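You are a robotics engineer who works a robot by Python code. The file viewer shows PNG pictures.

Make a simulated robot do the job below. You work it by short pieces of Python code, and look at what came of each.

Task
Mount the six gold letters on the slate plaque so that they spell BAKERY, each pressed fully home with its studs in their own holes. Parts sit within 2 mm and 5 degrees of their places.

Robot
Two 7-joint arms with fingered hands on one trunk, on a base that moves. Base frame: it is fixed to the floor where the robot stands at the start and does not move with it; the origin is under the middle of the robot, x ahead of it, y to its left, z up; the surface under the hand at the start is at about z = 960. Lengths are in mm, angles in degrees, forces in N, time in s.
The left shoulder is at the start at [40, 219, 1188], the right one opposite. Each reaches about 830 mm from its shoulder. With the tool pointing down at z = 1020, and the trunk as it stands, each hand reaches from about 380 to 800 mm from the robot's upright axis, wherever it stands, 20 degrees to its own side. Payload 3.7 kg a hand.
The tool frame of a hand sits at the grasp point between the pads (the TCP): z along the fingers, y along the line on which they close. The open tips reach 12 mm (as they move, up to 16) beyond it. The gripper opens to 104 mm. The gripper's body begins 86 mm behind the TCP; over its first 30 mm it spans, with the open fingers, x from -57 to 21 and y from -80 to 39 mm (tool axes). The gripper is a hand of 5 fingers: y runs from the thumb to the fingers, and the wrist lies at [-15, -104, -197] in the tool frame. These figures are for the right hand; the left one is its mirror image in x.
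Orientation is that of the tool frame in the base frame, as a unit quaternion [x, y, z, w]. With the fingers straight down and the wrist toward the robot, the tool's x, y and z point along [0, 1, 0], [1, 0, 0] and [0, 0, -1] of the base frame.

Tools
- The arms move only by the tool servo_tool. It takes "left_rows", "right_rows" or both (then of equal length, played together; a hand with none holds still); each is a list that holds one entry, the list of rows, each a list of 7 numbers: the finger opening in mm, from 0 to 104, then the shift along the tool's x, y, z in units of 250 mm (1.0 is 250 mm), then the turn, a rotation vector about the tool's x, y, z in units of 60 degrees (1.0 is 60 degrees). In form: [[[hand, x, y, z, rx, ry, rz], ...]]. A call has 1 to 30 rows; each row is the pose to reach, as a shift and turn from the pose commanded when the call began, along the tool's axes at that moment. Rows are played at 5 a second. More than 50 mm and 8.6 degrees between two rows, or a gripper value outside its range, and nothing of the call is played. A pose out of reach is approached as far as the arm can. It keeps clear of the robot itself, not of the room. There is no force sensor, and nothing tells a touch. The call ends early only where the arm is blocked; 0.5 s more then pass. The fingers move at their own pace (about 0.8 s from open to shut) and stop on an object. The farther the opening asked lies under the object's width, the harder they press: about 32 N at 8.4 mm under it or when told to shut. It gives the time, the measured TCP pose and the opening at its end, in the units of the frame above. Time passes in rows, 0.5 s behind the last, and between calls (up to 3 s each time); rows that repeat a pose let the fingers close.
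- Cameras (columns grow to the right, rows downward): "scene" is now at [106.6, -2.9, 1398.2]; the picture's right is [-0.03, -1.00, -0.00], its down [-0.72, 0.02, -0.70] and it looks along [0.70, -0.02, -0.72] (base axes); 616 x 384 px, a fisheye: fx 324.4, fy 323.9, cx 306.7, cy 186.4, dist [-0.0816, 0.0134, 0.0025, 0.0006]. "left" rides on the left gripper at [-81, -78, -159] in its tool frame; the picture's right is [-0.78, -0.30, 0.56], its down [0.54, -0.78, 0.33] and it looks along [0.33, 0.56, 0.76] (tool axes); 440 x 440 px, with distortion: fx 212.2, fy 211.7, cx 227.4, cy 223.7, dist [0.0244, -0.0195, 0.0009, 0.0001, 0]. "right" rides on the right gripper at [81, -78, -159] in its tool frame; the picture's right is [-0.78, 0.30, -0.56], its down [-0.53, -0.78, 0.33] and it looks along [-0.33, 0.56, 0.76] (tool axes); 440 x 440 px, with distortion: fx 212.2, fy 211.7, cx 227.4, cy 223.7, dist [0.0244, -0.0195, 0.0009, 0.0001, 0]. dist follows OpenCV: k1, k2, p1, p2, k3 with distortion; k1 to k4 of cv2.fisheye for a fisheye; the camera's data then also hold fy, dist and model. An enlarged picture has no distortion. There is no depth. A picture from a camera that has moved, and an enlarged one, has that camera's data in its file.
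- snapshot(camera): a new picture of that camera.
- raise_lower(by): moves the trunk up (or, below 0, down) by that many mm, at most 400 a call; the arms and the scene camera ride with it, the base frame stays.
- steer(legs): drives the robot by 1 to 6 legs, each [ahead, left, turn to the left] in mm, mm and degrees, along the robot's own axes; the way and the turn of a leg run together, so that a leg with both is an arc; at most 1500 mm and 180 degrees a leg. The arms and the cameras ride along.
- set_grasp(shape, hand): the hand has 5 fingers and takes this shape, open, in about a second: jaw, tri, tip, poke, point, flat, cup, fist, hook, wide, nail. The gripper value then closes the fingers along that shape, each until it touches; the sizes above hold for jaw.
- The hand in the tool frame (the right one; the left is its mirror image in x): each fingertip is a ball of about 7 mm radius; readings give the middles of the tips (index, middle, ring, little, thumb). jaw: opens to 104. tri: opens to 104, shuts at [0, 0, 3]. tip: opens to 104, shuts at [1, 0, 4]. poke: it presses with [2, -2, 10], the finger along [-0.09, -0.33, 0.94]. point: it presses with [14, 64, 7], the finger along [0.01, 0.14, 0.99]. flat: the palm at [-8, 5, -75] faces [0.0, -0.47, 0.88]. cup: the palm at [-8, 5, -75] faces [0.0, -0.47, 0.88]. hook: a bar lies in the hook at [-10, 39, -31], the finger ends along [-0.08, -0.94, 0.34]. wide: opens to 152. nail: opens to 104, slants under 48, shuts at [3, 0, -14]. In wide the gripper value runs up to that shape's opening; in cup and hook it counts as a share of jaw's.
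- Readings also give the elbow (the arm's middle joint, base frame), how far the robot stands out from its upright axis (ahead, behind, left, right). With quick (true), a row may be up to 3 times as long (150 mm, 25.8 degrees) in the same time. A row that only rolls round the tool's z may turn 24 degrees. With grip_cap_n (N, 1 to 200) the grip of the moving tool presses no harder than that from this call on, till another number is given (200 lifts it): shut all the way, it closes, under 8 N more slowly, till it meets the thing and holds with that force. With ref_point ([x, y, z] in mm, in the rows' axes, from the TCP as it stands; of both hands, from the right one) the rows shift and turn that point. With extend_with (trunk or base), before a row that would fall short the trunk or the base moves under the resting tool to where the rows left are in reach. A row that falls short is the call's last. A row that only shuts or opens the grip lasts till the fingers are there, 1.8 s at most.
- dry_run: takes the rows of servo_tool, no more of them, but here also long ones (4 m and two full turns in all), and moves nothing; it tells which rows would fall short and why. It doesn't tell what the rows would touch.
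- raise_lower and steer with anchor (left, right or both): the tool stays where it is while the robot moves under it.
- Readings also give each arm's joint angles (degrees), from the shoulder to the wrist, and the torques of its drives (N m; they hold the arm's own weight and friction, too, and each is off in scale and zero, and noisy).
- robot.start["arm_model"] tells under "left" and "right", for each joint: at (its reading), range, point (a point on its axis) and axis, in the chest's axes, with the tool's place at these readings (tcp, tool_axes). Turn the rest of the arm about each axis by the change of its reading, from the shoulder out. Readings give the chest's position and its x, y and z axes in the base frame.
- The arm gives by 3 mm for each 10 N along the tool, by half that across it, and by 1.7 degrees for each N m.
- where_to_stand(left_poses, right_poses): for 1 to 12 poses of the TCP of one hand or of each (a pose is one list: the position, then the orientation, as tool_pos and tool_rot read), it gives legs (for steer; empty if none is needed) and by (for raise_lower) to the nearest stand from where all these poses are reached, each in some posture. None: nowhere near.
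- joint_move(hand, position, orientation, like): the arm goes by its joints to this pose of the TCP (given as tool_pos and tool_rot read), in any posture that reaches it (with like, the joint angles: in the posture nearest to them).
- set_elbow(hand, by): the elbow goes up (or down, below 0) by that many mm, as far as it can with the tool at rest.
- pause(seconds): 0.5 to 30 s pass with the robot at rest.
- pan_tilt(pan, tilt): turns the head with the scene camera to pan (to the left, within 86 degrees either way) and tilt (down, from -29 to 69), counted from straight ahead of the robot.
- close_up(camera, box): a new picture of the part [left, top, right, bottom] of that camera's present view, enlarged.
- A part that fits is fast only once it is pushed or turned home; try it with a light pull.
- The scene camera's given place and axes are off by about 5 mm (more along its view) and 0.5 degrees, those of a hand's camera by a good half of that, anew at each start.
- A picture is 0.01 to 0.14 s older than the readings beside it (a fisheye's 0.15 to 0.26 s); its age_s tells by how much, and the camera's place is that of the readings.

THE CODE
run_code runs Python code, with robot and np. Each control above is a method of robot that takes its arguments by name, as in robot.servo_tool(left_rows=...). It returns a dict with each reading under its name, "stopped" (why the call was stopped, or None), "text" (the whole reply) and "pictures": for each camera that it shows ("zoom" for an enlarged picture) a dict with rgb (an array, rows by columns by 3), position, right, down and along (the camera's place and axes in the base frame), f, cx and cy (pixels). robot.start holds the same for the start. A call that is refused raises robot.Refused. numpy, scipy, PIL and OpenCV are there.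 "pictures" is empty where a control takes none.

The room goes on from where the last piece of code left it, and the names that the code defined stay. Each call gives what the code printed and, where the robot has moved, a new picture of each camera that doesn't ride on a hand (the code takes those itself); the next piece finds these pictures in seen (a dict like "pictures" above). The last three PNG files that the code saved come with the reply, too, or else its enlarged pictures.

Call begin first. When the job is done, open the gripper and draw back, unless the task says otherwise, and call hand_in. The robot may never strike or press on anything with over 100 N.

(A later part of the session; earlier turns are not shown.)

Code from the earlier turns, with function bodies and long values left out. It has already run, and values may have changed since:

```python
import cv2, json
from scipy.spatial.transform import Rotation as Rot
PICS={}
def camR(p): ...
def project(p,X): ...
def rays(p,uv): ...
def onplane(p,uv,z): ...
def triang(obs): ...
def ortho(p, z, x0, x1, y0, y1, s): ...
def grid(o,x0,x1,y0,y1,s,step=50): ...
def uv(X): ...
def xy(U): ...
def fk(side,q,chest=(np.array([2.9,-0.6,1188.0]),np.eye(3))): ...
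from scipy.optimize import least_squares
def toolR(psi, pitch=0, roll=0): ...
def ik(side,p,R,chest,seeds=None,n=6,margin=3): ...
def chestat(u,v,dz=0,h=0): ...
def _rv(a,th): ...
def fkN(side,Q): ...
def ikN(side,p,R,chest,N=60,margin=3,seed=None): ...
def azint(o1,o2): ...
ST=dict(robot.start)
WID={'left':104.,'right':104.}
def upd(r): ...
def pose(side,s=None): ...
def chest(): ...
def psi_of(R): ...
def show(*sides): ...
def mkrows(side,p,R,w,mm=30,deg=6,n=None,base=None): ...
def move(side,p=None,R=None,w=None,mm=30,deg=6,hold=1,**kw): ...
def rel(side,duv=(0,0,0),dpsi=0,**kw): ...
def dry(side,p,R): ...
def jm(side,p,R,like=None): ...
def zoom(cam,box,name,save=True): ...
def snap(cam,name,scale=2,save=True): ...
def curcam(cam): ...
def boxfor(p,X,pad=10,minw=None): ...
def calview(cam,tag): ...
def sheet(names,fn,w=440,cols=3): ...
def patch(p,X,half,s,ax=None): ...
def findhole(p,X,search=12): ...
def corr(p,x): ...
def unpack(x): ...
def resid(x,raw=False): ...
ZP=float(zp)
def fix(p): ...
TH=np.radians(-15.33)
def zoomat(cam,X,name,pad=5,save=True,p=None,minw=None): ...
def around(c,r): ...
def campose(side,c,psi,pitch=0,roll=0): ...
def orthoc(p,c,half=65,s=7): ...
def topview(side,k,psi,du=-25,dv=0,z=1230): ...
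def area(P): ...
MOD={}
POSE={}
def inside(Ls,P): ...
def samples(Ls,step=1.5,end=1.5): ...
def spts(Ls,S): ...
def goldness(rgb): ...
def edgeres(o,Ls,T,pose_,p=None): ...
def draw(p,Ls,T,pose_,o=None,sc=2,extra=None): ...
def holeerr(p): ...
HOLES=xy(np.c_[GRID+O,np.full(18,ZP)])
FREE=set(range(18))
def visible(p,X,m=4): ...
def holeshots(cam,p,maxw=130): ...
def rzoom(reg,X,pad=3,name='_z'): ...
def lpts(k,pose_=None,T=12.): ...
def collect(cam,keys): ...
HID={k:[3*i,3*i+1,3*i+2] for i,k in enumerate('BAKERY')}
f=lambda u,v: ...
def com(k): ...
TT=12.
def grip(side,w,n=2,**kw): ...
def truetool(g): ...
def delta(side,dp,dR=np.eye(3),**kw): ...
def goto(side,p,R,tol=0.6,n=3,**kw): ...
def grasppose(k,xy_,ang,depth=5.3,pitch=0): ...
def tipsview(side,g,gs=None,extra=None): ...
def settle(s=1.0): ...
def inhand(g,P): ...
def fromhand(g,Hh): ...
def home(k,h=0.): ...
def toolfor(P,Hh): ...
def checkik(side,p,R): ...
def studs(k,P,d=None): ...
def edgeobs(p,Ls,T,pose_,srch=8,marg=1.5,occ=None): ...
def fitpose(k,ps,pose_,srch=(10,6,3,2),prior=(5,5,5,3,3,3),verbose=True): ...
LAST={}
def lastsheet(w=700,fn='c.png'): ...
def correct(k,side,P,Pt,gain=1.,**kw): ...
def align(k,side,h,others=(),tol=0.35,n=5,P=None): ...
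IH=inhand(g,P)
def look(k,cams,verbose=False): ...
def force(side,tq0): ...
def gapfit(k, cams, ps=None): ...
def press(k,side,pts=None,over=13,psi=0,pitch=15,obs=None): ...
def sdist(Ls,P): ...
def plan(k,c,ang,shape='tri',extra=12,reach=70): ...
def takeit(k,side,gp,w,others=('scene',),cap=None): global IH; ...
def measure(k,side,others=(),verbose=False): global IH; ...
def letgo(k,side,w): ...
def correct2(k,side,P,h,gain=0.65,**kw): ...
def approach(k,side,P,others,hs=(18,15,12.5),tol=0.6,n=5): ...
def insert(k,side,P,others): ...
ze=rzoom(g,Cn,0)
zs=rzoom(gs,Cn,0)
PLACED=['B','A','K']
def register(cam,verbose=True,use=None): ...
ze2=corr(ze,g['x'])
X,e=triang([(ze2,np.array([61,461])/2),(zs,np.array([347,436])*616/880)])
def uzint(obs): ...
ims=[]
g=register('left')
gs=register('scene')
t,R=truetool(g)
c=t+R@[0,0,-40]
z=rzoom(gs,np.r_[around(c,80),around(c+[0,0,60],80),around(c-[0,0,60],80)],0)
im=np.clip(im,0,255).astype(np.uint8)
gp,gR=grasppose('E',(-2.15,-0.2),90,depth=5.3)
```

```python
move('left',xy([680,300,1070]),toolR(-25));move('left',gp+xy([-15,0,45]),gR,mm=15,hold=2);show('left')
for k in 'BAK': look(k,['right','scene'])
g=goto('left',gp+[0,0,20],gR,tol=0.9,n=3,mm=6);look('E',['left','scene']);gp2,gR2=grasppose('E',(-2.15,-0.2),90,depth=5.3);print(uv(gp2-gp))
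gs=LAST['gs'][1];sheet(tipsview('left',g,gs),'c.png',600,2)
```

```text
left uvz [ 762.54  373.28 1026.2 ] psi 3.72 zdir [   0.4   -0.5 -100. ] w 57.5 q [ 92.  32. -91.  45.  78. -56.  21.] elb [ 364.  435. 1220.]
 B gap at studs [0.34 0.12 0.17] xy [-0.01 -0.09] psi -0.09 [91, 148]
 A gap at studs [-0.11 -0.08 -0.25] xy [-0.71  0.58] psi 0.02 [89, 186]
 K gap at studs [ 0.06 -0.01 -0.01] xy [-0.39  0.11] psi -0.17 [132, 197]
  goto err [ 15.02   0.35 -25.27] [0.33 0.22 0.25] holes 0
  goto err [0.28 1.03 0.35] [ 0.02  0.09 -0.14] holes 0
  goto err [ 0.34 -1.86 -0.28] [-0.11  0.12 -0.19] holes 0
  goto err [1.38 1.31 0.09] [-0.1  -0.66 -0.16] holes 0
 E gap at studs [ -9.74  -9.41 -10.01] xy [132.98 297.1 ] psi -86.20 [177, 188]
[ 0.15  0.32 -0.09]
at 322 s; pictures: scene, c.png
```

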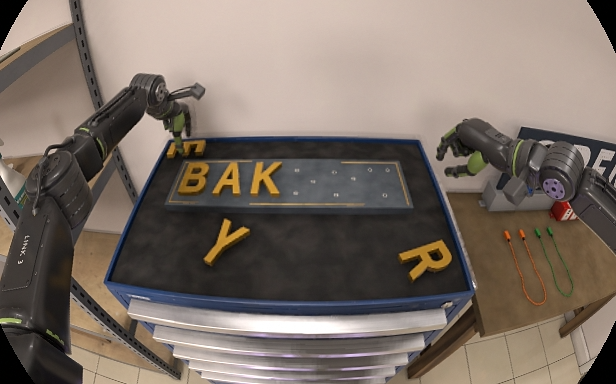

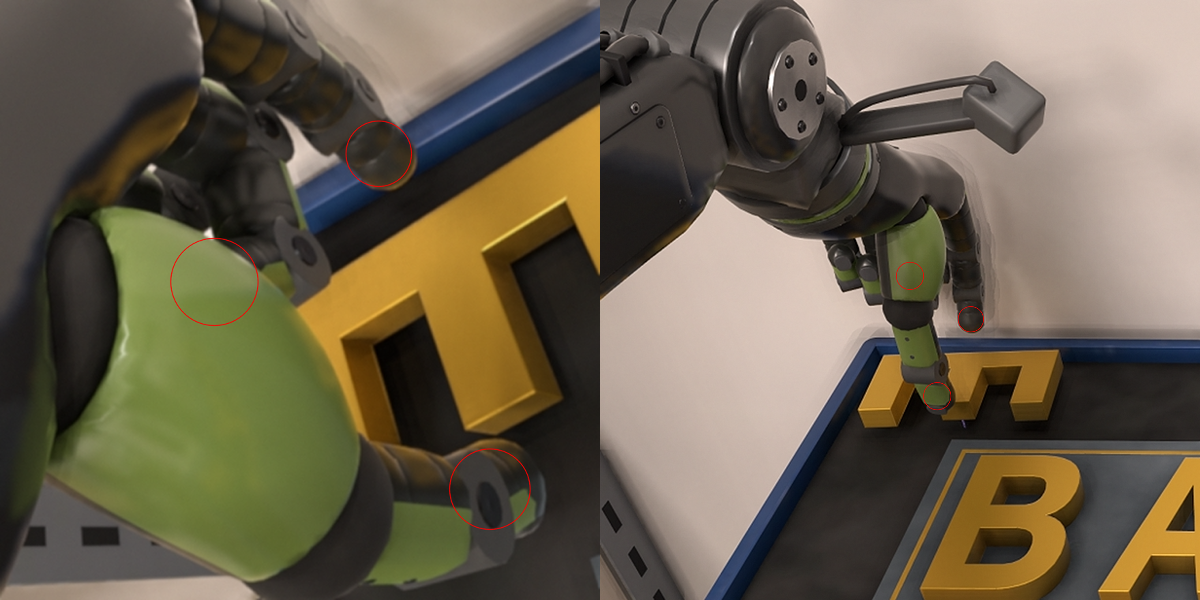

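```python
P=takeit('E','left',gp2,39);i1=[draw(p,MOD['E'],TT,P,o) for p,o in zip(LAST['ps'],LAST['os'])]
rel('left',(-2,0,15),mm=4,hold=2);P=measure('E','left',['scene']);sheet(i1+[draw(p,MOD['E'],TT,P,o) for p,o in zip(LAST['ps'],LAST['os'])],'c.png',500,4)
```

```text
at grasp, err [1.95 0.35 1.54]
w 40.6 [[-0.1, 26.8, 3.8], [9.0, -3.2, -58.0], [25.6, -6.4, -64.4], [36.2, -6.3, -69.1], [-0.3, -28.9, 2.6]]
 E tip-hole [[113.35, 251.96, -21.58], [110.93, 319.35, -20.52], [178.32, 321.78, -20.87]] psi -85.88 tilt [ 1.2 -0.5] ih [ 0.06 -2.43 -0.31] [139, 170] holes [0, 9]
 E tip-hole [[109.69, 250.62, -5.09], [107.45, 318.22, -5.04], [175.05, 320.47, -5.36]] psi -86.20 tilt [0.28 0.25] ih [-0.49 -3.88 -2.94] [161, 188] holes [0, 9]
at 329 s; pictures: scene, c.png
```

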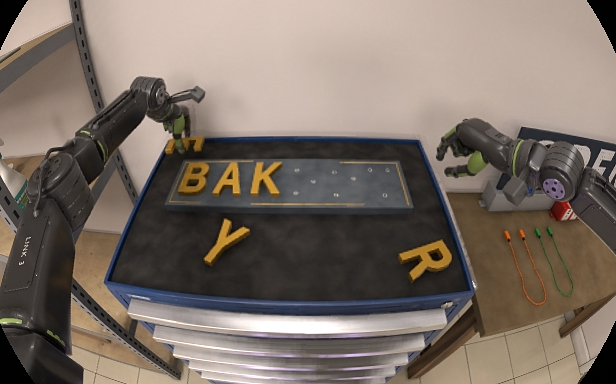

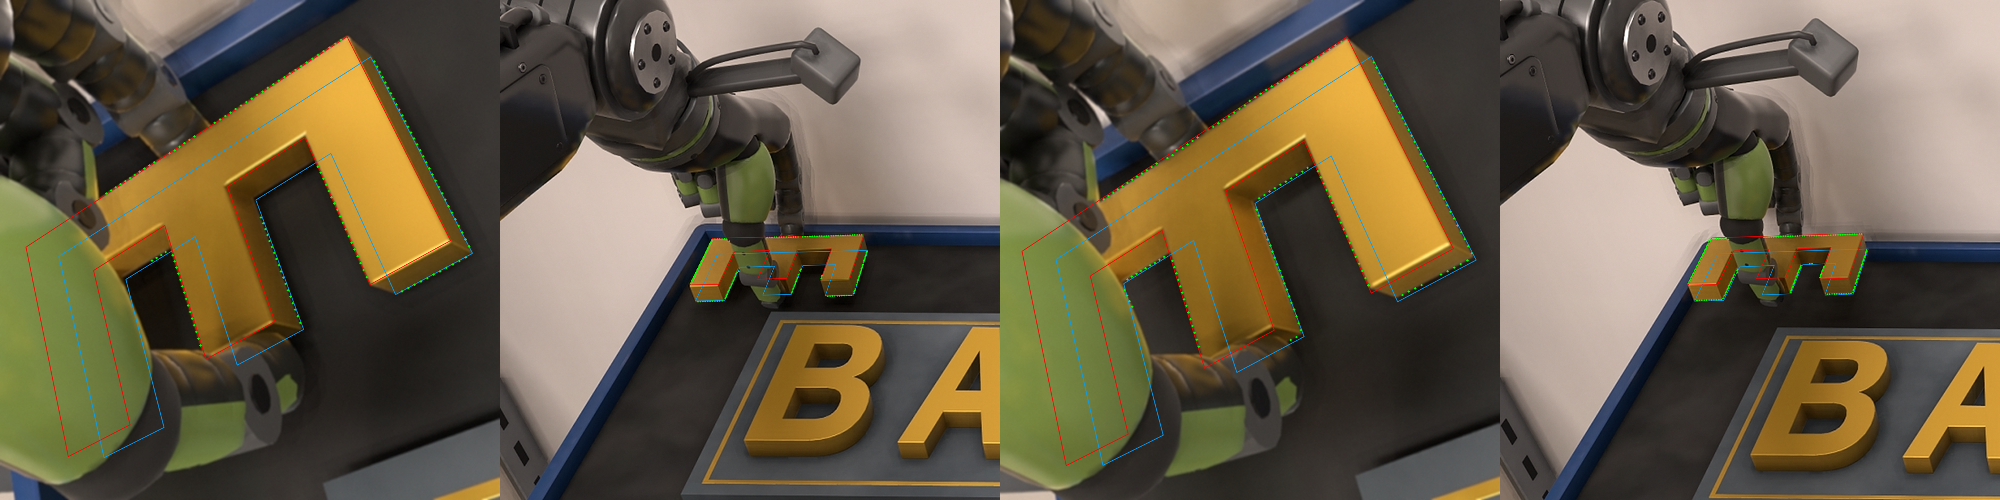

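```python
rel('left',(-10,0,50),mm=10)
Pt=(xy([490,70,1040.]),Rot.from_euler('z',TH+np.radians(-90-70)).as_matrix());t,R=toolfor(Pt,IH);print(uv(t),psi_of(R));checkik('left',t,R)
move('left',t,R,mm=18,deg=4,hold=2);show('left');P=measure('E','left')
correct('E','left',P,(Pt[0]-[0,0,50],Pt[1]),mm=8);P=measure('E','left');lastsheet(600)
```

```text
[ 493.45   71.81 1037.05] 20.2047065469588
ik err 0.0 [  94.   14.  -89.  109.   60. -105.  110.] elbow [ 397.  342. 1231.]
left uvz [ 490.22   73.83 1034.4 ] psi 19.79 zdir [  -0.5    0.7 -100. ] w 40.1 q [  98.   14.  -94.  111.   64. -101.  113.] elb [ 393.  344. 1254.]
 E tip-hole [[-170.1, -44.03, 35.18], [-180.04, 11.69, 36.25], [-124.35, 21.64, 34.98]] psi -69.73 tilt [1.75 0.82] ih [-0.4  -3.47 -1.94] [163] holes [9]
 E tip-hole [[-165.95, -46.39, -11.93], [-175.73, 9.7, -11.8], [-119.64, 19.48, -11.55]] psi -70.21 tilt [ 0.01 -0.33] ih [-0.36 -3.62 -2.19] [166] holes [9]
at 339 s; pictures: scene, c.png
```

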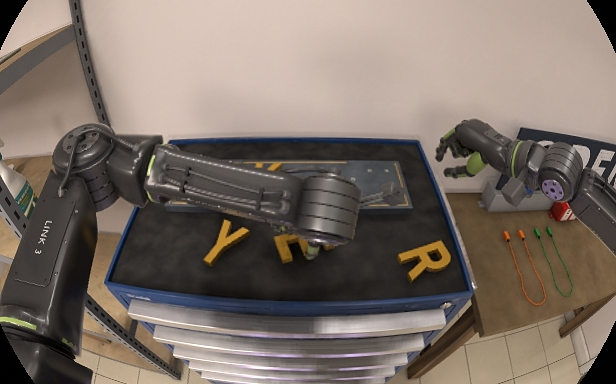

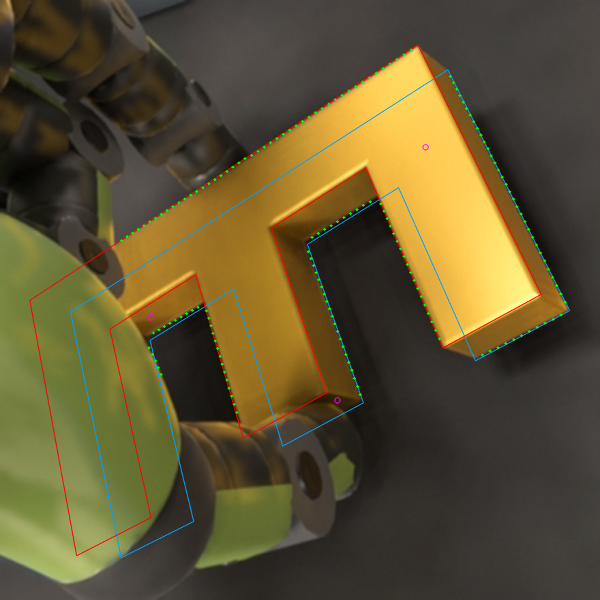

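```python
rel('left',(0,0,-8.6),mm=2,hold=2);P=measure('E','left');POSE['E']=P
upd(robot.servo_tool(left_rows=[[[w,0,0,0,0,0,0] for w in (43,47,52,58,62,62)]]));WID['left']=62.
rel('left',(0,0,18),mm=5,hold=0);rel('left',(0,0,40),mm=14)
upd(robot.set_grasp(shape='tri',hand='left'));grip('left',104,3)
gp,gR=grasppose('E',(-6,0),0,depth=4.3);move('left',gp+[0,0,45],gR,hold=2);show('left')
look('E',['left','scene']);print(uv(POSE['E'][0]));gp,gR=grasppose('E',(-6,0),0,depth=4.3)
g=goto('left',gp+[0,0,18],gR,tol=0.8,n=3,mm=8);print(ST['left_width'],ST['left_fingertips']);sheet(tipsview('left',g,register('scene')),'c.png',600,2)
```

```text
E tip-hole [[-165.32, -46.18, -20.05], [-175.31, 9.46, -19.74], [-119.67, 19.45, -19.82]] psi -69.64 tilt [ 0.36 -0.07] ih [-0.19 -3.43 -2.  ] [145] holes [9]
left uvz [ 497.72   70.7  1026.5 ] psi -70.08 zdir [   0.5   -0.3 -100. ] w 98.0 q [ 93.  34. -92. 105.  91. -52.   1.] elb [ 356.  444. 1231.]
 E gap at studs [-10.8  -10.69 -12.02] xy [-152.51   -5.91] psi -70.49 [249, 243]
[492.16  70.06 980.4 ]
  goto err [  0.     1.75 -28.22] [-0.02  0.15 -0.46] holes 1
  goto err [ 0.63 -0.59 -0.02] [-0.18 -0.    0.03] holes 2
  goto err [-0.26  0.76  0.16] [ 0.22 -0.   -0.01] holes 2
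  goto err [ 0.59 -0.38  0.21] [ 0.24 -0.01 -0.03] holes 2
98.0 [[-8.4, 55.2, 3.9], [8.8, 59.3, 3.9], [25.3, -6.4, -54.6], [36.2, -7.9, -61.6], [-1.1, -58.5, 2.1]]
 reg scene [9, 12, 13, 14, 15, 16, 17] [] [-3.79 -2.29  2.82  0.13 -0.04  0.12]
at 375 s; pictures: scene, c.png
```

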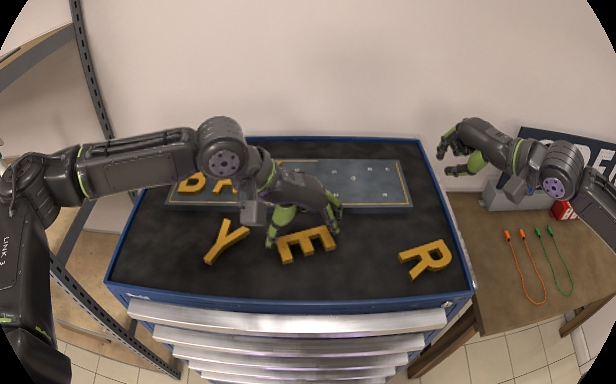

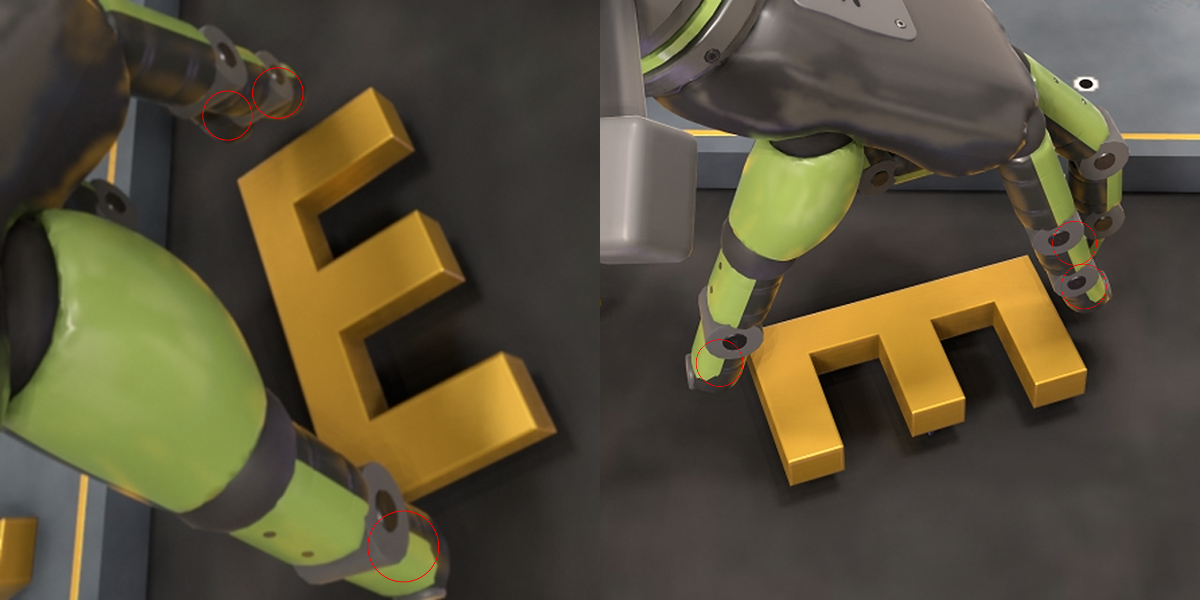

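```python
grip('left',98,3);grip('left',104,6);print(ST['left_width'],ST['left_fingertips'])
look('E',['left','scene']);print(uv(POSE['E'][0]));look('E',['left']);print(uv(POSE['E'][0]))
POSE['E']=(POSE['E'][0],Rot.from_euler('z',TH+np.radians(psi_of(POSE['E'][1])-90)).as_matrix());gp,gR=grasppose('E',(-6,0),0,depth=4.3)
P=takeit('E','left',gp,87);i1=[draw(p,MOD['E'],TT,P,o) for p,o in zip(LAST['ps'],LAST['os'])]
rel('left',(0,0,20),mm=5,hold=2);P=measure('E','left',['scene']);sheet(i1+[draw(p,MOD['E'],TT,P,o) for p,o in zip(LAST['ps'],LAST['os'])],'c.png',500,4)
```

```text
97.2 [[-9.2, 58.3, 3.5], [8.8, 58.4, 3.4], [25.3, -6.4, -54.6], [36.2, -7.9, -61.6], [0.2, -59.0, 1.1]]
 E gap at studs [-10.12  -9.94 -10.64] xy [-152.97   -5.78] psi -70.26 [230, 235]
[491.65  70.02 981.28]
 E gap at studs [ -9.94  -9.95 -10.48] xy [-152.98   -5.8 ] psi -70.26 [233]
[491.58  69.98 981.34]
at grasp, err [0.28 0.35 0.11]
w 94.0 [[-9.3, 54.3, 4.6], [9.0, 53.0, 4.3], [25.3, -6.3, -64.8], [37.6, -6.3, -69.6], [-0.6, -50.6, 4.2]]
 E tip-hole [[-164.93, -46.54, -20.19], [-174.71, 9.54, -19.95], [-118.63, 19.33, -20.12]] psi -70.21 tilt [0.34 0.06] ih [-6.32  0.62  0.04] [198, 209] holes [3, 8]
 E tip-hole [[-165.05, -46.98, -0.67], [-174.79, 9.2, -0.48], [-118.6, 18.94, -0.42]] psi -70.34 tilt [ 0.17 -0.16] ih [-6.32  0.27  0.44] [203, 217] holes [2, 6]
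at 405 s; pictures: scene, c.png
```

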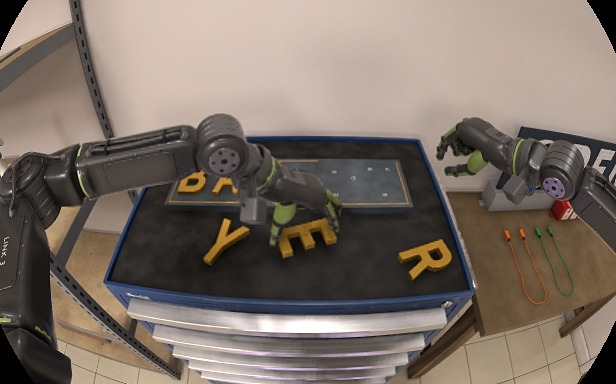

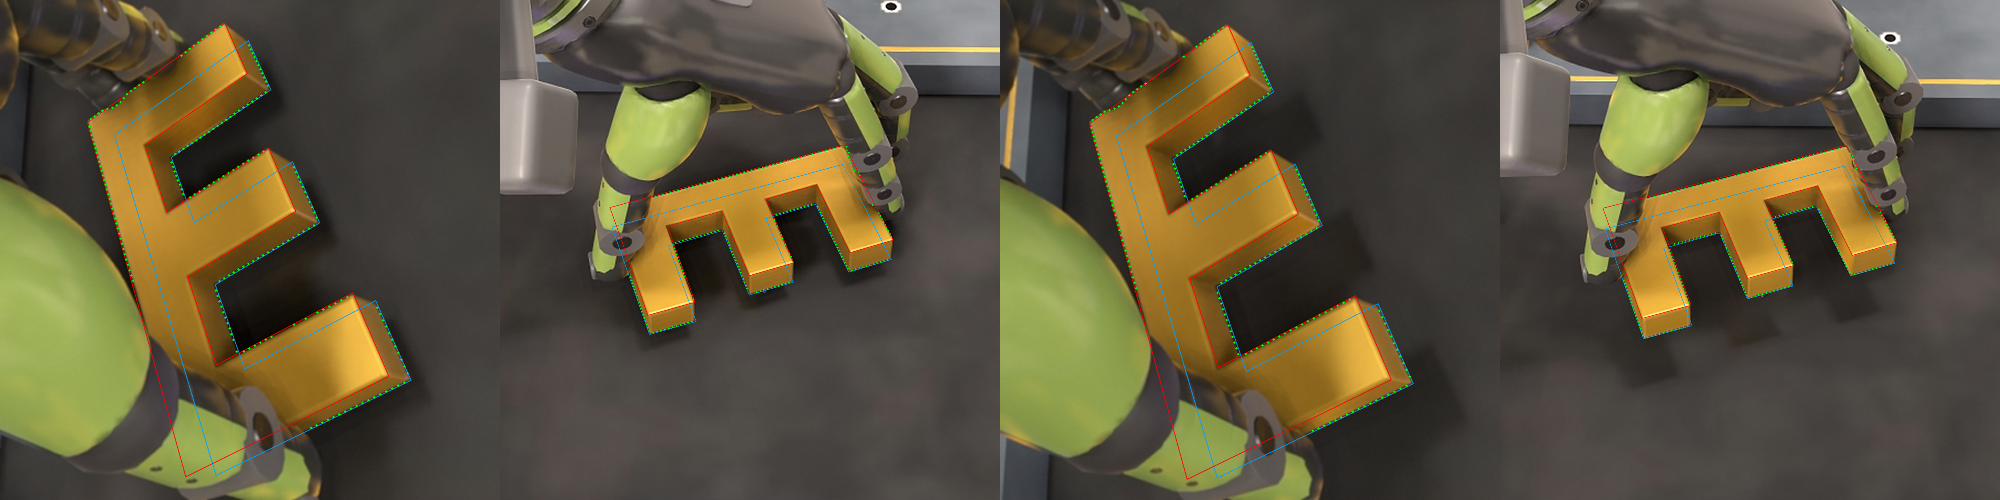

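```python
rel('left',(0,0,35),mm=12)
t,R=toolfor(home('E',45),IH);checkik('left',t,R);move('left',t,R,mm=20,hold=2);show('left')
move('right',xy([600,-110,1060]),toolR(42,45),hold=2);show('right')
P=measure('E','left',['right']);correct('E','left',P,home('E',22),mm=8);P=measure('E','left',['right','scene'],True);lastsheet(650)
```

```text
ik err 0.0 [ 95.  14. -93.  78.  61. -73.  69.] elbow [ 396.  344. 1236.]
left uvz [ 651.42   77.37 1036.6 ] psi -0.04 zdir [   0.8    0.1 -100. ] w 94.1 q [ 99.  14. -99.  78.  64. -70.  71.] elb [ 397.  345. 1258.]
right uvz [ 600.07 -109.76 1060.2 ] psi 41.78 zdir [ 52.8  47.4 -70.5] w 12.0 q [ 72.  68. -84. 109.  62.   0.  17.] elb [ 216. -438. 1169.]
 E tip-hole [[-0.1, 1.29, 35.45], [-0.19, 1.39, 35.01], [-0.09, 1.48, 35.67]] psi -0.15 tilt [ 0.18 -0.89] ih [-6.38 -0.63  0.35] [189, 111] holes [6, 9]
 reg left [10, 12, 14, 15, 16] [] [-0.25 -0.53 -0.02 -0.08  0.06  0.09]
 reg right [10, 11, 12, 13, 14, 15, 16, 17] [] [ 0.74  1.33 -0.29  0.03  0.02 -0.08]
 reg scene [11, 12, 13, 14, 15, 16, 17] [] [-3.58 -2.27  3.24  0.12 -0.03  0.12]
 fit E [ 652.53   69.74 1013.58] psi 0.15 tilt [0.02 0.88] [(188, 0.36), (128, 0.14), (171, 0.36)] bias [1.25 0.54 1.44]
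 E tip-hole [[0.12, -0.65, 11.86], [0.21, -0.73, 12.41], [0.12, -0.83, 11.89]] psi 0.15 tilt [0.02 0.88] ih [-6.52 -0.61 -0.13] [188, 128, 171] holes [5, 8, 7]
at 412 s; pictures: scene, c.png
```

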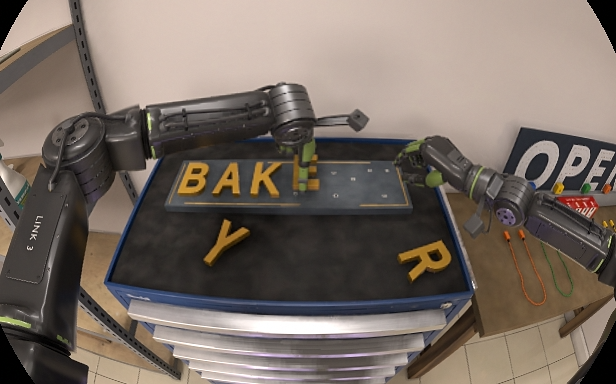

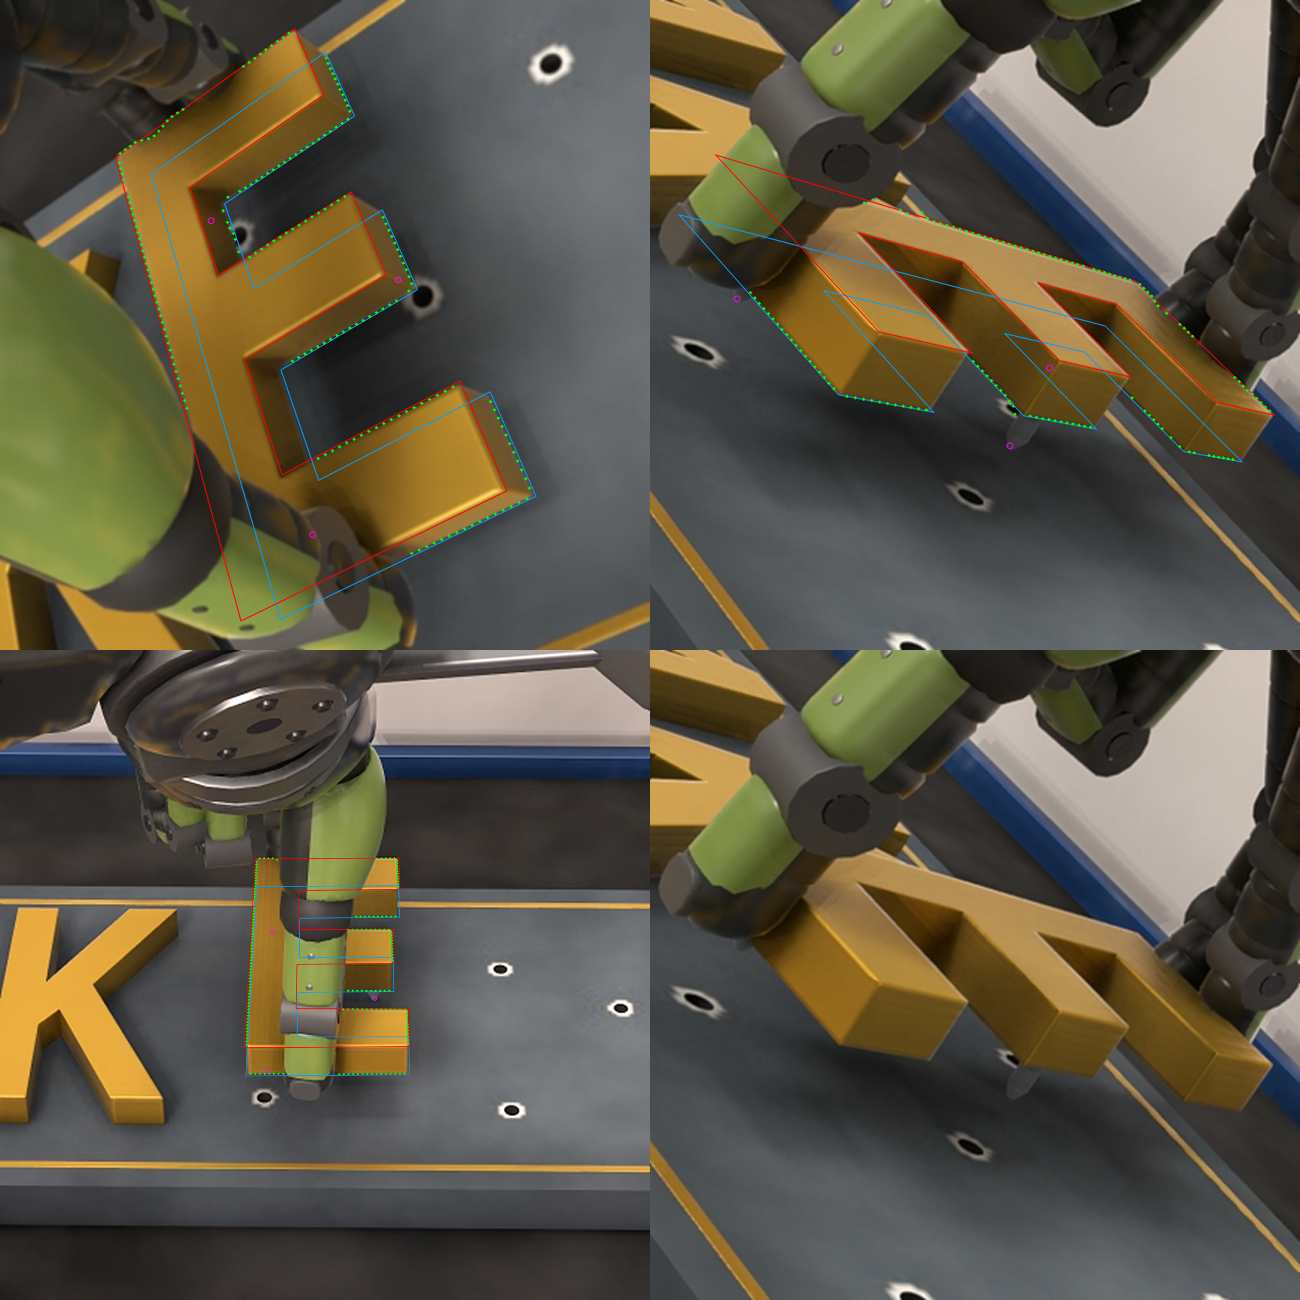

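```python
P=approach('E','left',P,['right','scene'])
if np.linalg.norm((studs('E',P)-HOLES[HID['E']])[:,:2],axis=1).max()<0.7: P=insert('E','left',P,['right','scene'])
lastsheet(500)
```

```text
E tip-hole [[0.14, -0.18, 7.62], [0.16, -0.2, 7.36], [0.14, -0.23, 7.62]] psi 0.04 tilt [ 0.01 -0.42] ih [-6.63 -0.48  0.15] [187, 97, 171] holes [5, 8, 7]
 E tip-hole [[-0.45, 0.92, 5.14], [-0.18, 0.66, 5.17], [-0.45, 0.4, 5.32]] psi 0.43 tilt [ 0.15 -0.1 ] ih [-6.5  -0.63  0.25] [189, 108, 168] holes [4, 8, 7]
 E tip-hole [[0.05, -1.0, 2.13], [-0.21, -0.73, 2.93], [0.05, -0.47, 2.23]] psi -0.43 tilt [0.09 1.22] ih [-6.17 -1.04 -0.01] [192, 107, 168] holes [4, 8, 6]
 E tip-hole [[0.16, 0.29, 2.0], [0.45, 0.02, 1.12], [0.17, -0.28, 2.13]] psi 0.46 tilt [ 0.12 -1.54] ih [-6.53 -0.89  0.75] [184, 112, 166] holes [4, 8, 6]
 E tip-hole [[-0.64, 0.45, -3.17], [-0.67, 0.49, -3.9], [-0.63, 0.51, -2.83]] psi -0.05 tilt [ 0.28 -1.48] ih [-6.51 -0.81  0.62] [189, 124, 165] holes [3, 6, 6]
 E tip-hole [[-0.05, -0.41, -9.54], [-0.03, -0.42, -9.66], [-0.05, -0.43, -9.51]] psi 0.02 tilt [ 0.02 -0.23] ih [-6.62 -0.73  0.44] [132, 102, 150] holes [4, 6, 6]
at 421 s; pictures: scene, c.png
```

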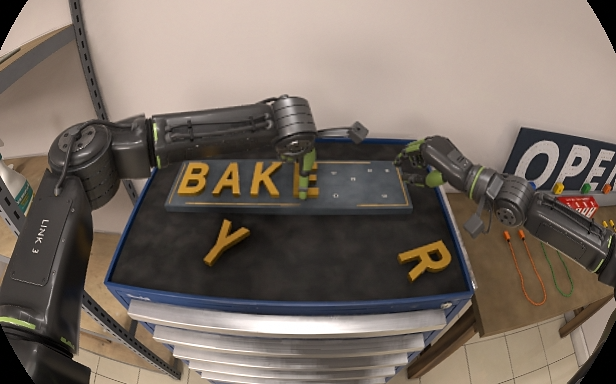

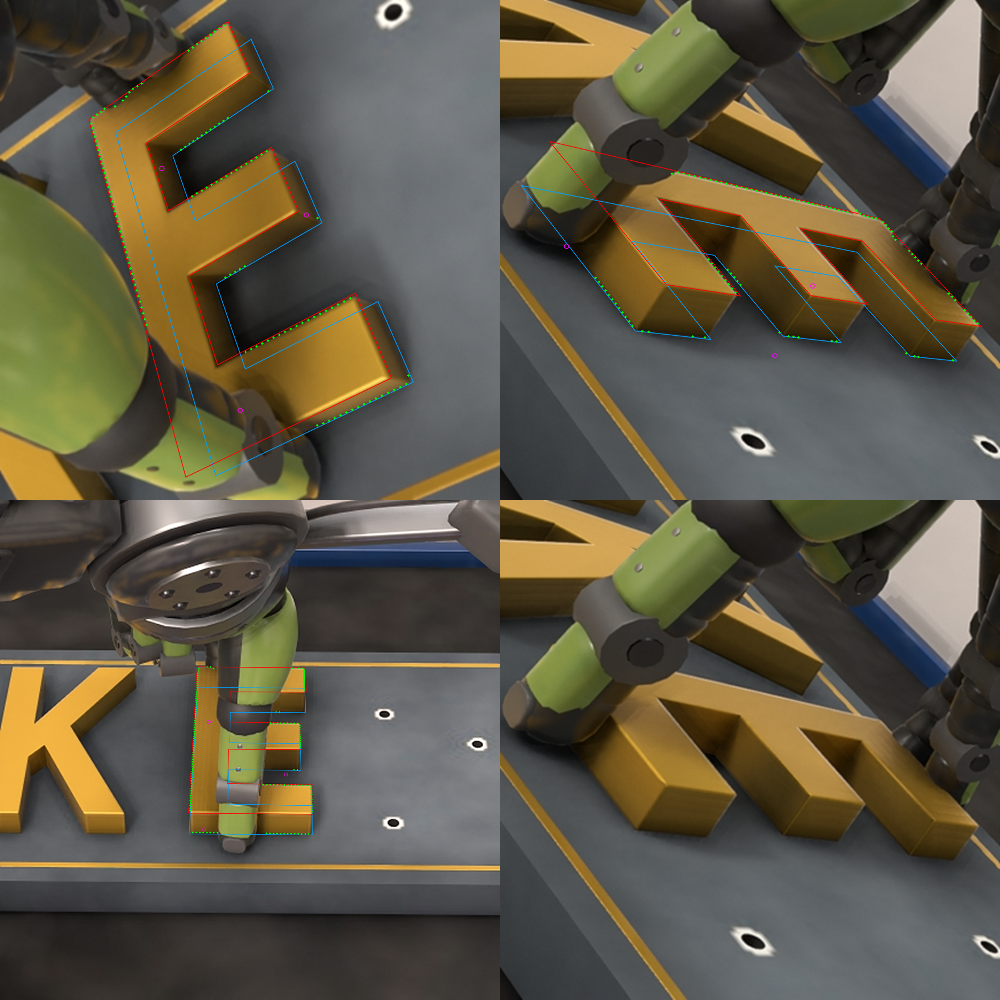

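```python
letgo('E','left',104);ps=gapfit('E',['right']);i0=ps[0]['rgb']
move('left',xy([600,230,1110]),toolR(-20,15),w=12)
look('E',['right','scene']);look('K',['right','scene']);PLACED.append('E')
move('right',xy([540,-150,1100]),toolR(25,15))
upd(robot.set_grasp(shape='tri',hand='right'));grip('right',70,3)
gp,gR=grasppose('R',(-1.82,15),90,depth=4.3);checkik('right',gp,gR);checkik('right',home('R')[0],toolR(90))
move('right',gp+[0,0,45],gR,hold=2);show('right')
g=goto('right',gp+[0,0,20],gR,tol=1.0,n=2,mm=8);look('R',['right','scene']);print(uv(POSE['R'][0]),uv(grasppose('R',(-1.82,15),90,depth=4.3)[0]-gp));gs=LAST['gs'][1]
sheet([i0]+tipsview('right',g,gs),'c.png',600,3)
```

```text
w 97.6
 gap E {'right': [0.0, -0.2, -0.27]}
 E gap at studs [0.32 0.29 0.14] xy [-0.95 -0.64] psi 0.02 [186, 243]
 K gap at studs [0.01 0.01 0.04] xy [-0.28  0.24] psi -0.22 [114, 193]
ik err 0.0 [ 69.  72. -74. 133.  55. -65.  49.] elbow [ 197. -447. 1174.]
ik err 0.0 [ 82.  15. -72.  42. 106. -79. -68.] elbow [ 393. -217. 1172.]
right uvz [ 454.85 -160.25 1025.8 ] psi 16.22 zdir [   0.2    0.3 -100. ] w 71.0 q [ 79.  72. -74. 134.  64. -70.  48.] elb [ 200. -448. 1197.]
  goto err [  1.25   0.43 -25.77] [-0.17  0.22  0.24] holes 6
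  goto err [ 0.36  0.64 -0.47] [ 0.33 -0.35  0.18] holes 6
  goto err [ 0.45 -0.63  0.98] [-0.14  0.02 -0.15] holes 6
 R gap at studs [ -9.84  -9.9  -10.09] xy [-195.1  -141.45] psi -73.68 [240, 240]
[ 450.85 -146.47  981.46] [-0.1  -0.02 -0.26]
at 443 s; pictures: scene, c.png
```

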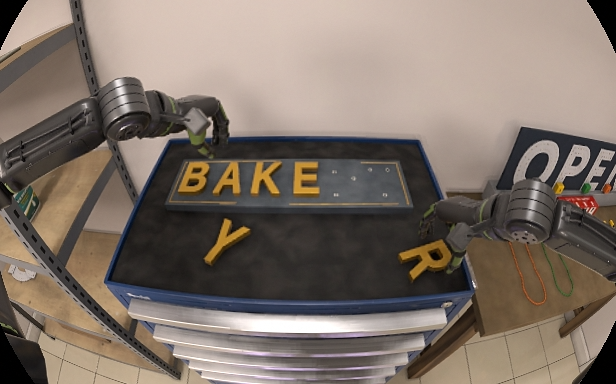

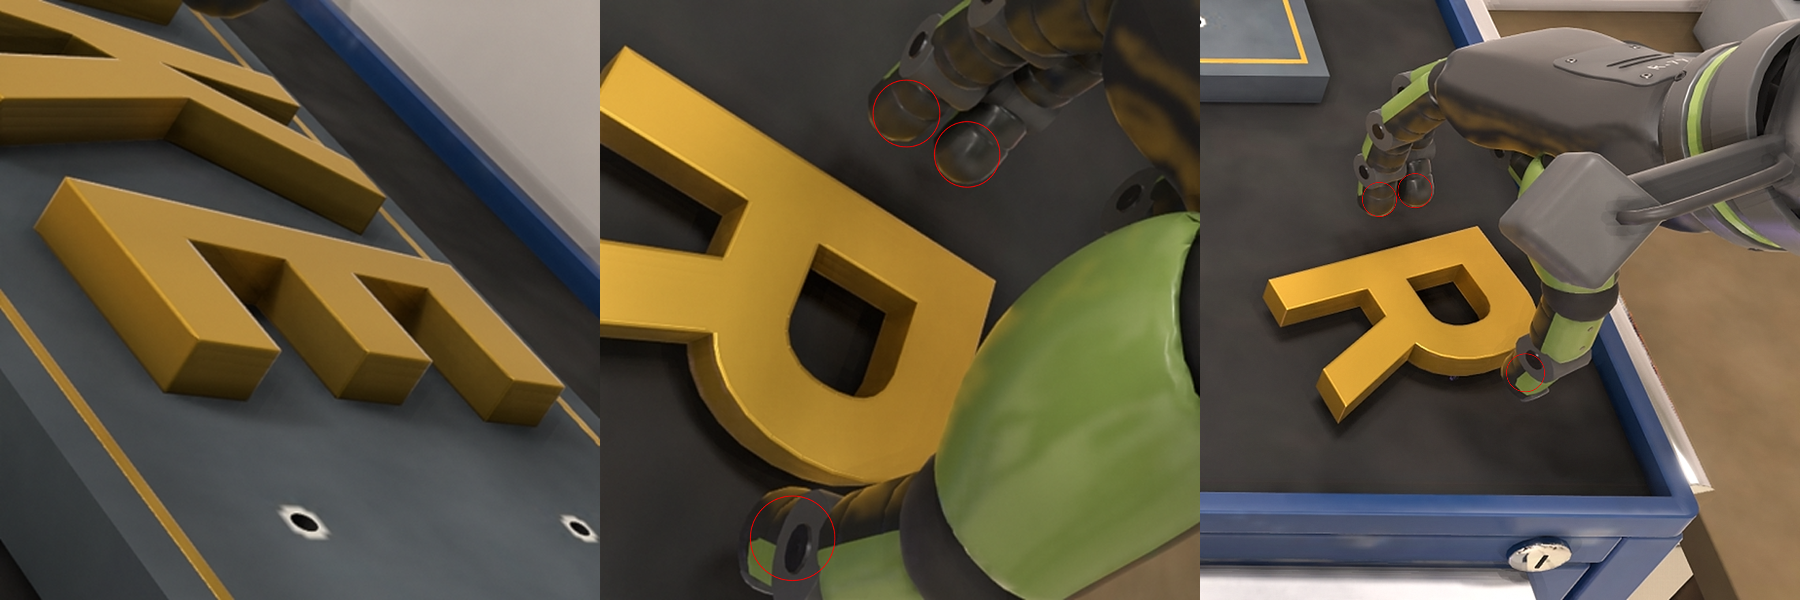

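```python
P=takeit('R','right',gp,45);i1=[draw(p,MOD['R'],TT,P,o) for p,o in zip(LAST['ps'],LAST['os'])]
rel('right',(0,0,20),mm=5,hold=2);P=measure('R','right',['scene']);sheet(i1+[draw(p,MOD['R'],TT,P,o) for p,o in zip(LAST['ps'],LAST['os'])],'c.png',500,4)
```

```text
at grasp, err [ 1.06 -0.4   0.98]
w 48.4 [[8.5, 33.6, 3.7], [-9.3, 32.7, 3.5], [-25.3, -6.3, -65.1], [-37.4, -6.2, -70.4], [0.1, -30.3, 2.4]]
 R tip-hole [[-201.98, -178.5, -19.83], [-225.99, -130.56, -19.8], [-151.68, -111.33, -19.92]] psi -73.66 tilt [0.05 0.09] ih [16.38 -0.38  0.48] [208, 193] holes [6, 6]
 R tip-hole [[-202.19, -178.81, 0.58], [-226.19, -130.8, 0.63], [-151.78, -111.6, 0.32]] psi -73.75 tilt [0.11 0.25] ih [16.3  -0.46  0.31] [213, 220] holes [6, 6]
at 448 s; pictures: scene, c.png
```

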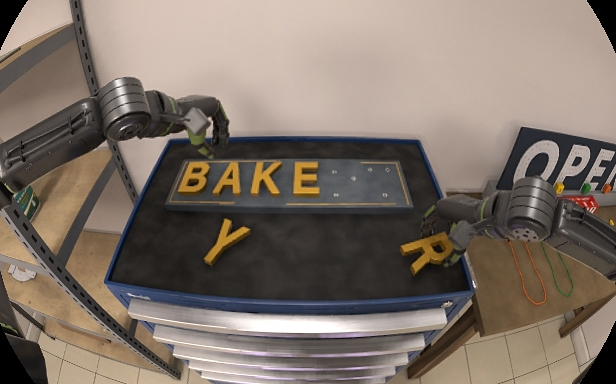

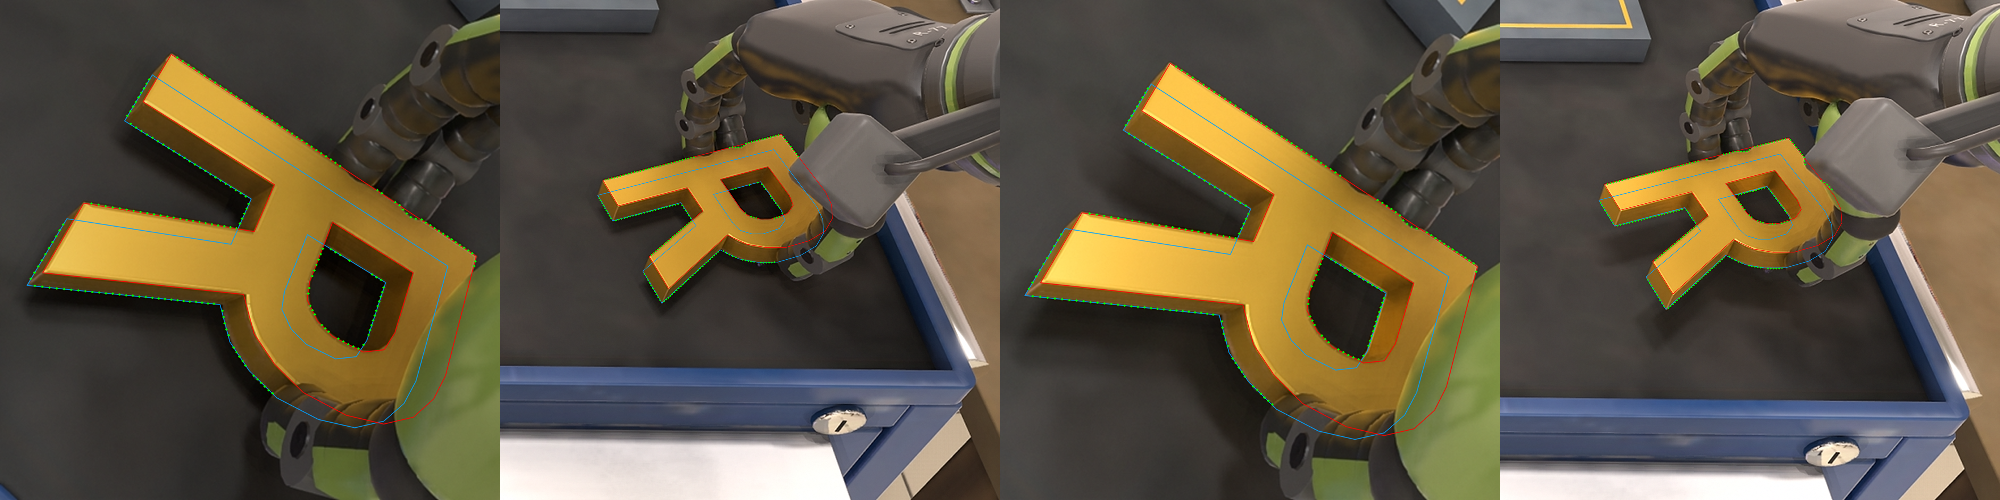

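```python
rel('right',(0,0,35),mm=12)
t,R=toolfor(home('R',45),IH);checkik('right',t,R);print(dry('right',t,R)[:120]);move('right',t,R,mm=20,hold=2);show('right')
op,oR=xy([580,140,1062]),toolR(-38,45);checkik('left',op,oR);print(dry('left',op,oR)[:120])
move('left',op,oR,hold=2);show('left')
P=measure('R','right',['left']);correct('R','right',P,home('R',22),mm=8);P=measure('R','right',['left','scene'],True);lastsheet(650)
```

```text
ik err 0.0 [ 88.   9. -72.  27. 109. -85. -73.] elbow [ 401. -180. 1207.]
every row is in reach
right fingertips at the last pose, as now bent (base frame): [[644.0, -154.0, 1034.0], [660.0, -15
right uvz [ 670.24  -12.45 1037.9 ] psi 90.16 zdir [   0.1    0.6 -100. ] w 48.4 q [ 87.  11. -69.  32. 106. -85. -70.] elb [ 399. -198. 1203.]
ik err 0.0 [ 60.  54. -71. 118.   8. -26.  65.] elbow [ 265.  531. 1117.]
every row is in reach
left fingertips at the last pose, as now bent (base frame): [[596.0, -34.0, 1069.0], [610.0, -24.0
left uvz [ 579.64  138.37 1062.9 ] psi -38.07 zdir [ 55.9 -43.2 -70.8] w 10.8 q [ 68.  55. -81. 120.  -0. -26.  77.] elb [ 271.  537. 1145.]
 R tip-hole [[1.95, -2.09, 35.86], [1.91, -2.07, 35.5], [1.95, -2.02, 35.46]] psi -0.06 tilt [-0.33 -0.35] ih [16.   -0.17  0.68] [179, 135] holes [4, 6]
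 reg right [12, 14, 15, 16] [('E', 114, 1.19), ('K', 119, 0.12), ('A', 110, 0.07)] [-0.43  0.54  1.56  0.01 -0.11 -0.08]
 reg left [12, 14, 16, 17] [('K', 160, 0.2), ('A', 158, 1.05), ('E', 113, 1.11)] [ 1.98 -1.32  0.37 -0.03  0.15 -0.04]
 reg scene [14, 15, 16, 17] [('E', 235, 0.81), ('K', 107, 0.19)] [-3.4  -2.12  2.49  0.12 -0.03  0.11]
 fit R [ 651.94  -10.68 1013.45] psi 0.26 tilt [-0.73  0.51] [(165, 0.11), (131, 0.26), (215, 0.29)] bias [-0.17  0.05 -0.07]
 R tip-hole [[-0.22, -0.88, 12.24], [-0.05, -0.97, 12.35], [-0.22, -1.2, 11.35]] psi 0.26 tilt [-0.73  0.51] ih [16.23 -0.57  0.83] [165, 131, 215] holes [4, 4, 4]
at 457 s; pictures: scene, c.png
```

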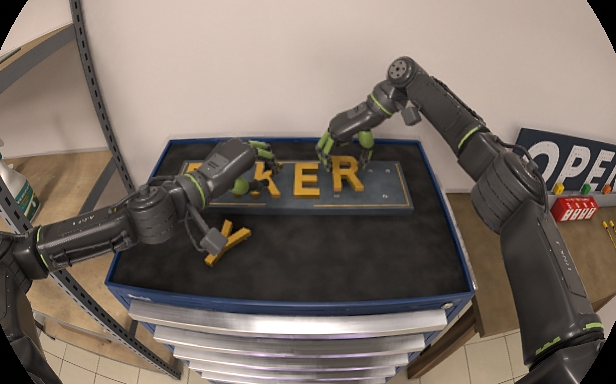

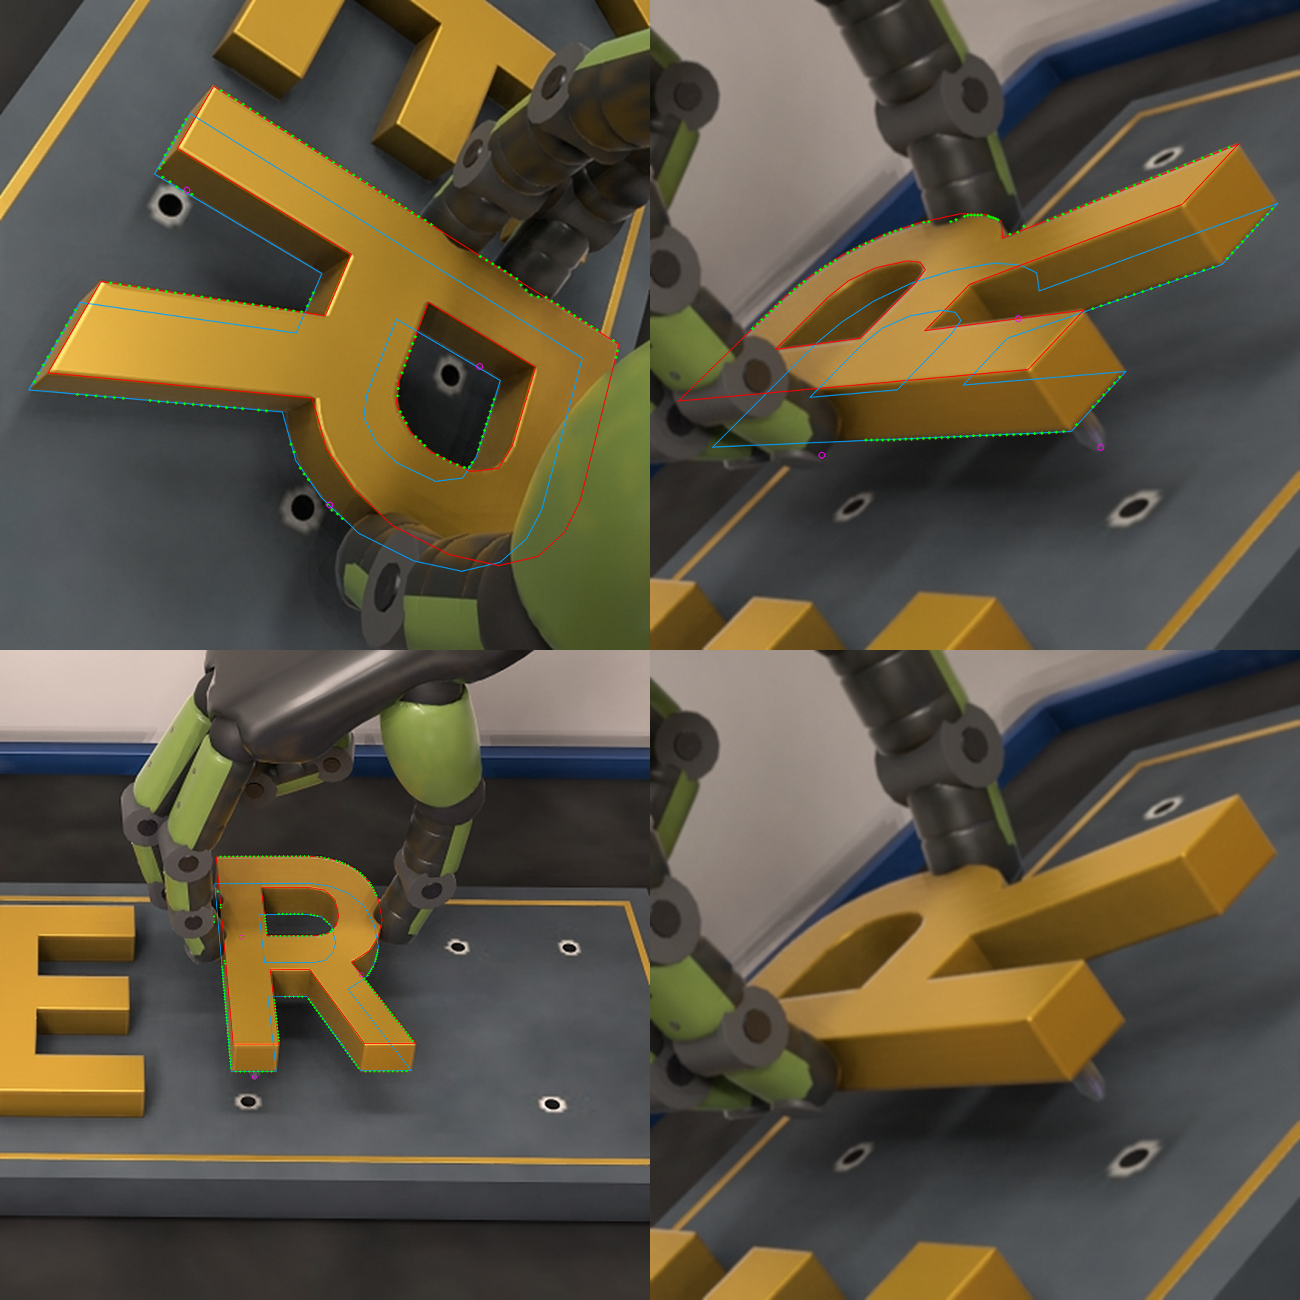

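```python
P=approach('R','right',P,['left','scene'])
if np.linalg.norm((studs('R',P)-HOLES[HID['R']])[:,:2],axis=1).max()<0.7: P=insert('R','right',P,['left','scene'])
lastsheet(500)
```

```text
R tip-hole [[-0.28, 0.33, 8.56], [-0.53, 0.46, 8.53], [-0.28, 0.77, 8.75]] psi -0.36 tilt [ 0.16 -0.13] ih [16.44 -0.35  0.72] [172, 137, 215] holes [4, 4, 4]
 R tip-hole [[0.06, -0.15, 4.03], [-0.26, 0.01, 4.01], [0.07, 0.41, 4.12]] psi -0.46 tilt [ 0.07 -0.07] ih [16.43 -0.46  0.78] [192, 136, 209] holes [2, 4, 4]
 R tip-hole [[0.63, 0.08, 2.9], [0.66, 0.06, 2.72], [0.63, 0.02, 2.44]] psi 0.05 tilt [-0.38 -0.07] ih [16.4  -0.44  0.81] [197, 135, 218] holes [2, 4, 3]
 R tip-hole [[-0.37, 0.11, 2.17], [0.05, -0.1, 2.33], [-0.36, -0.62, 2.57]] psi 0.60 tilt [0.33 0.07] ih [16.22 -0.44  0.91] [193, 143, 212] holes [2, 3, 4]
 R tip-hole [[0.38, 0.85, 2.1], [0.46, 0.81, 2.1], [0.38, 0.71, 1.8]] psi 0.11 tilt [-0.25  0.13] ih [16.3  -0.52  0.81] [196, 137, 216] holes [2, 4, 4]
 R tip-hole [[-0.31, -0.51, 2.62], [-0.46, -0.43, 2.61], [-0.3, -0.24, 2.41]] psi -0.22 tilt [-0.17  0.07] ih [16.42 -0.48  0.8 ] [194, 140, 216] holes [2, 3, 4]
 R tip-hole [[-0.34, -0.32, 2.61], [-0.47, -0.25, 2.59], [-0.34, -0.08, 2.4]] psi -0.19 tilt [-0.18  0.05] ih [16.4  -0.42  0.9 ] [197, 141, 217] holes [2, 3, 4]
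 R tip-hole [[0.04, -0.56, -2.96], [-0.11, -0.48, -3.05], [0.04, -0.29, -3.19]] psi -0.22 tilt [-0.19 -0.03] ih [16.37 -0.44  0.89] [200, 143, 217] holes [2, 2, 3]
 R tip-hole [[0.08, -0.28, -9.88], [-0.15, -0.16, -9.95], [0.08, 0.14, -10.02]] psi -0.34 tilt [-0.11 -0.04] ih [16.47 -0.48  0.72] [136, 130, 199] holes [2, 2, 3]
at 467 s; pictures: scene, c.png
```

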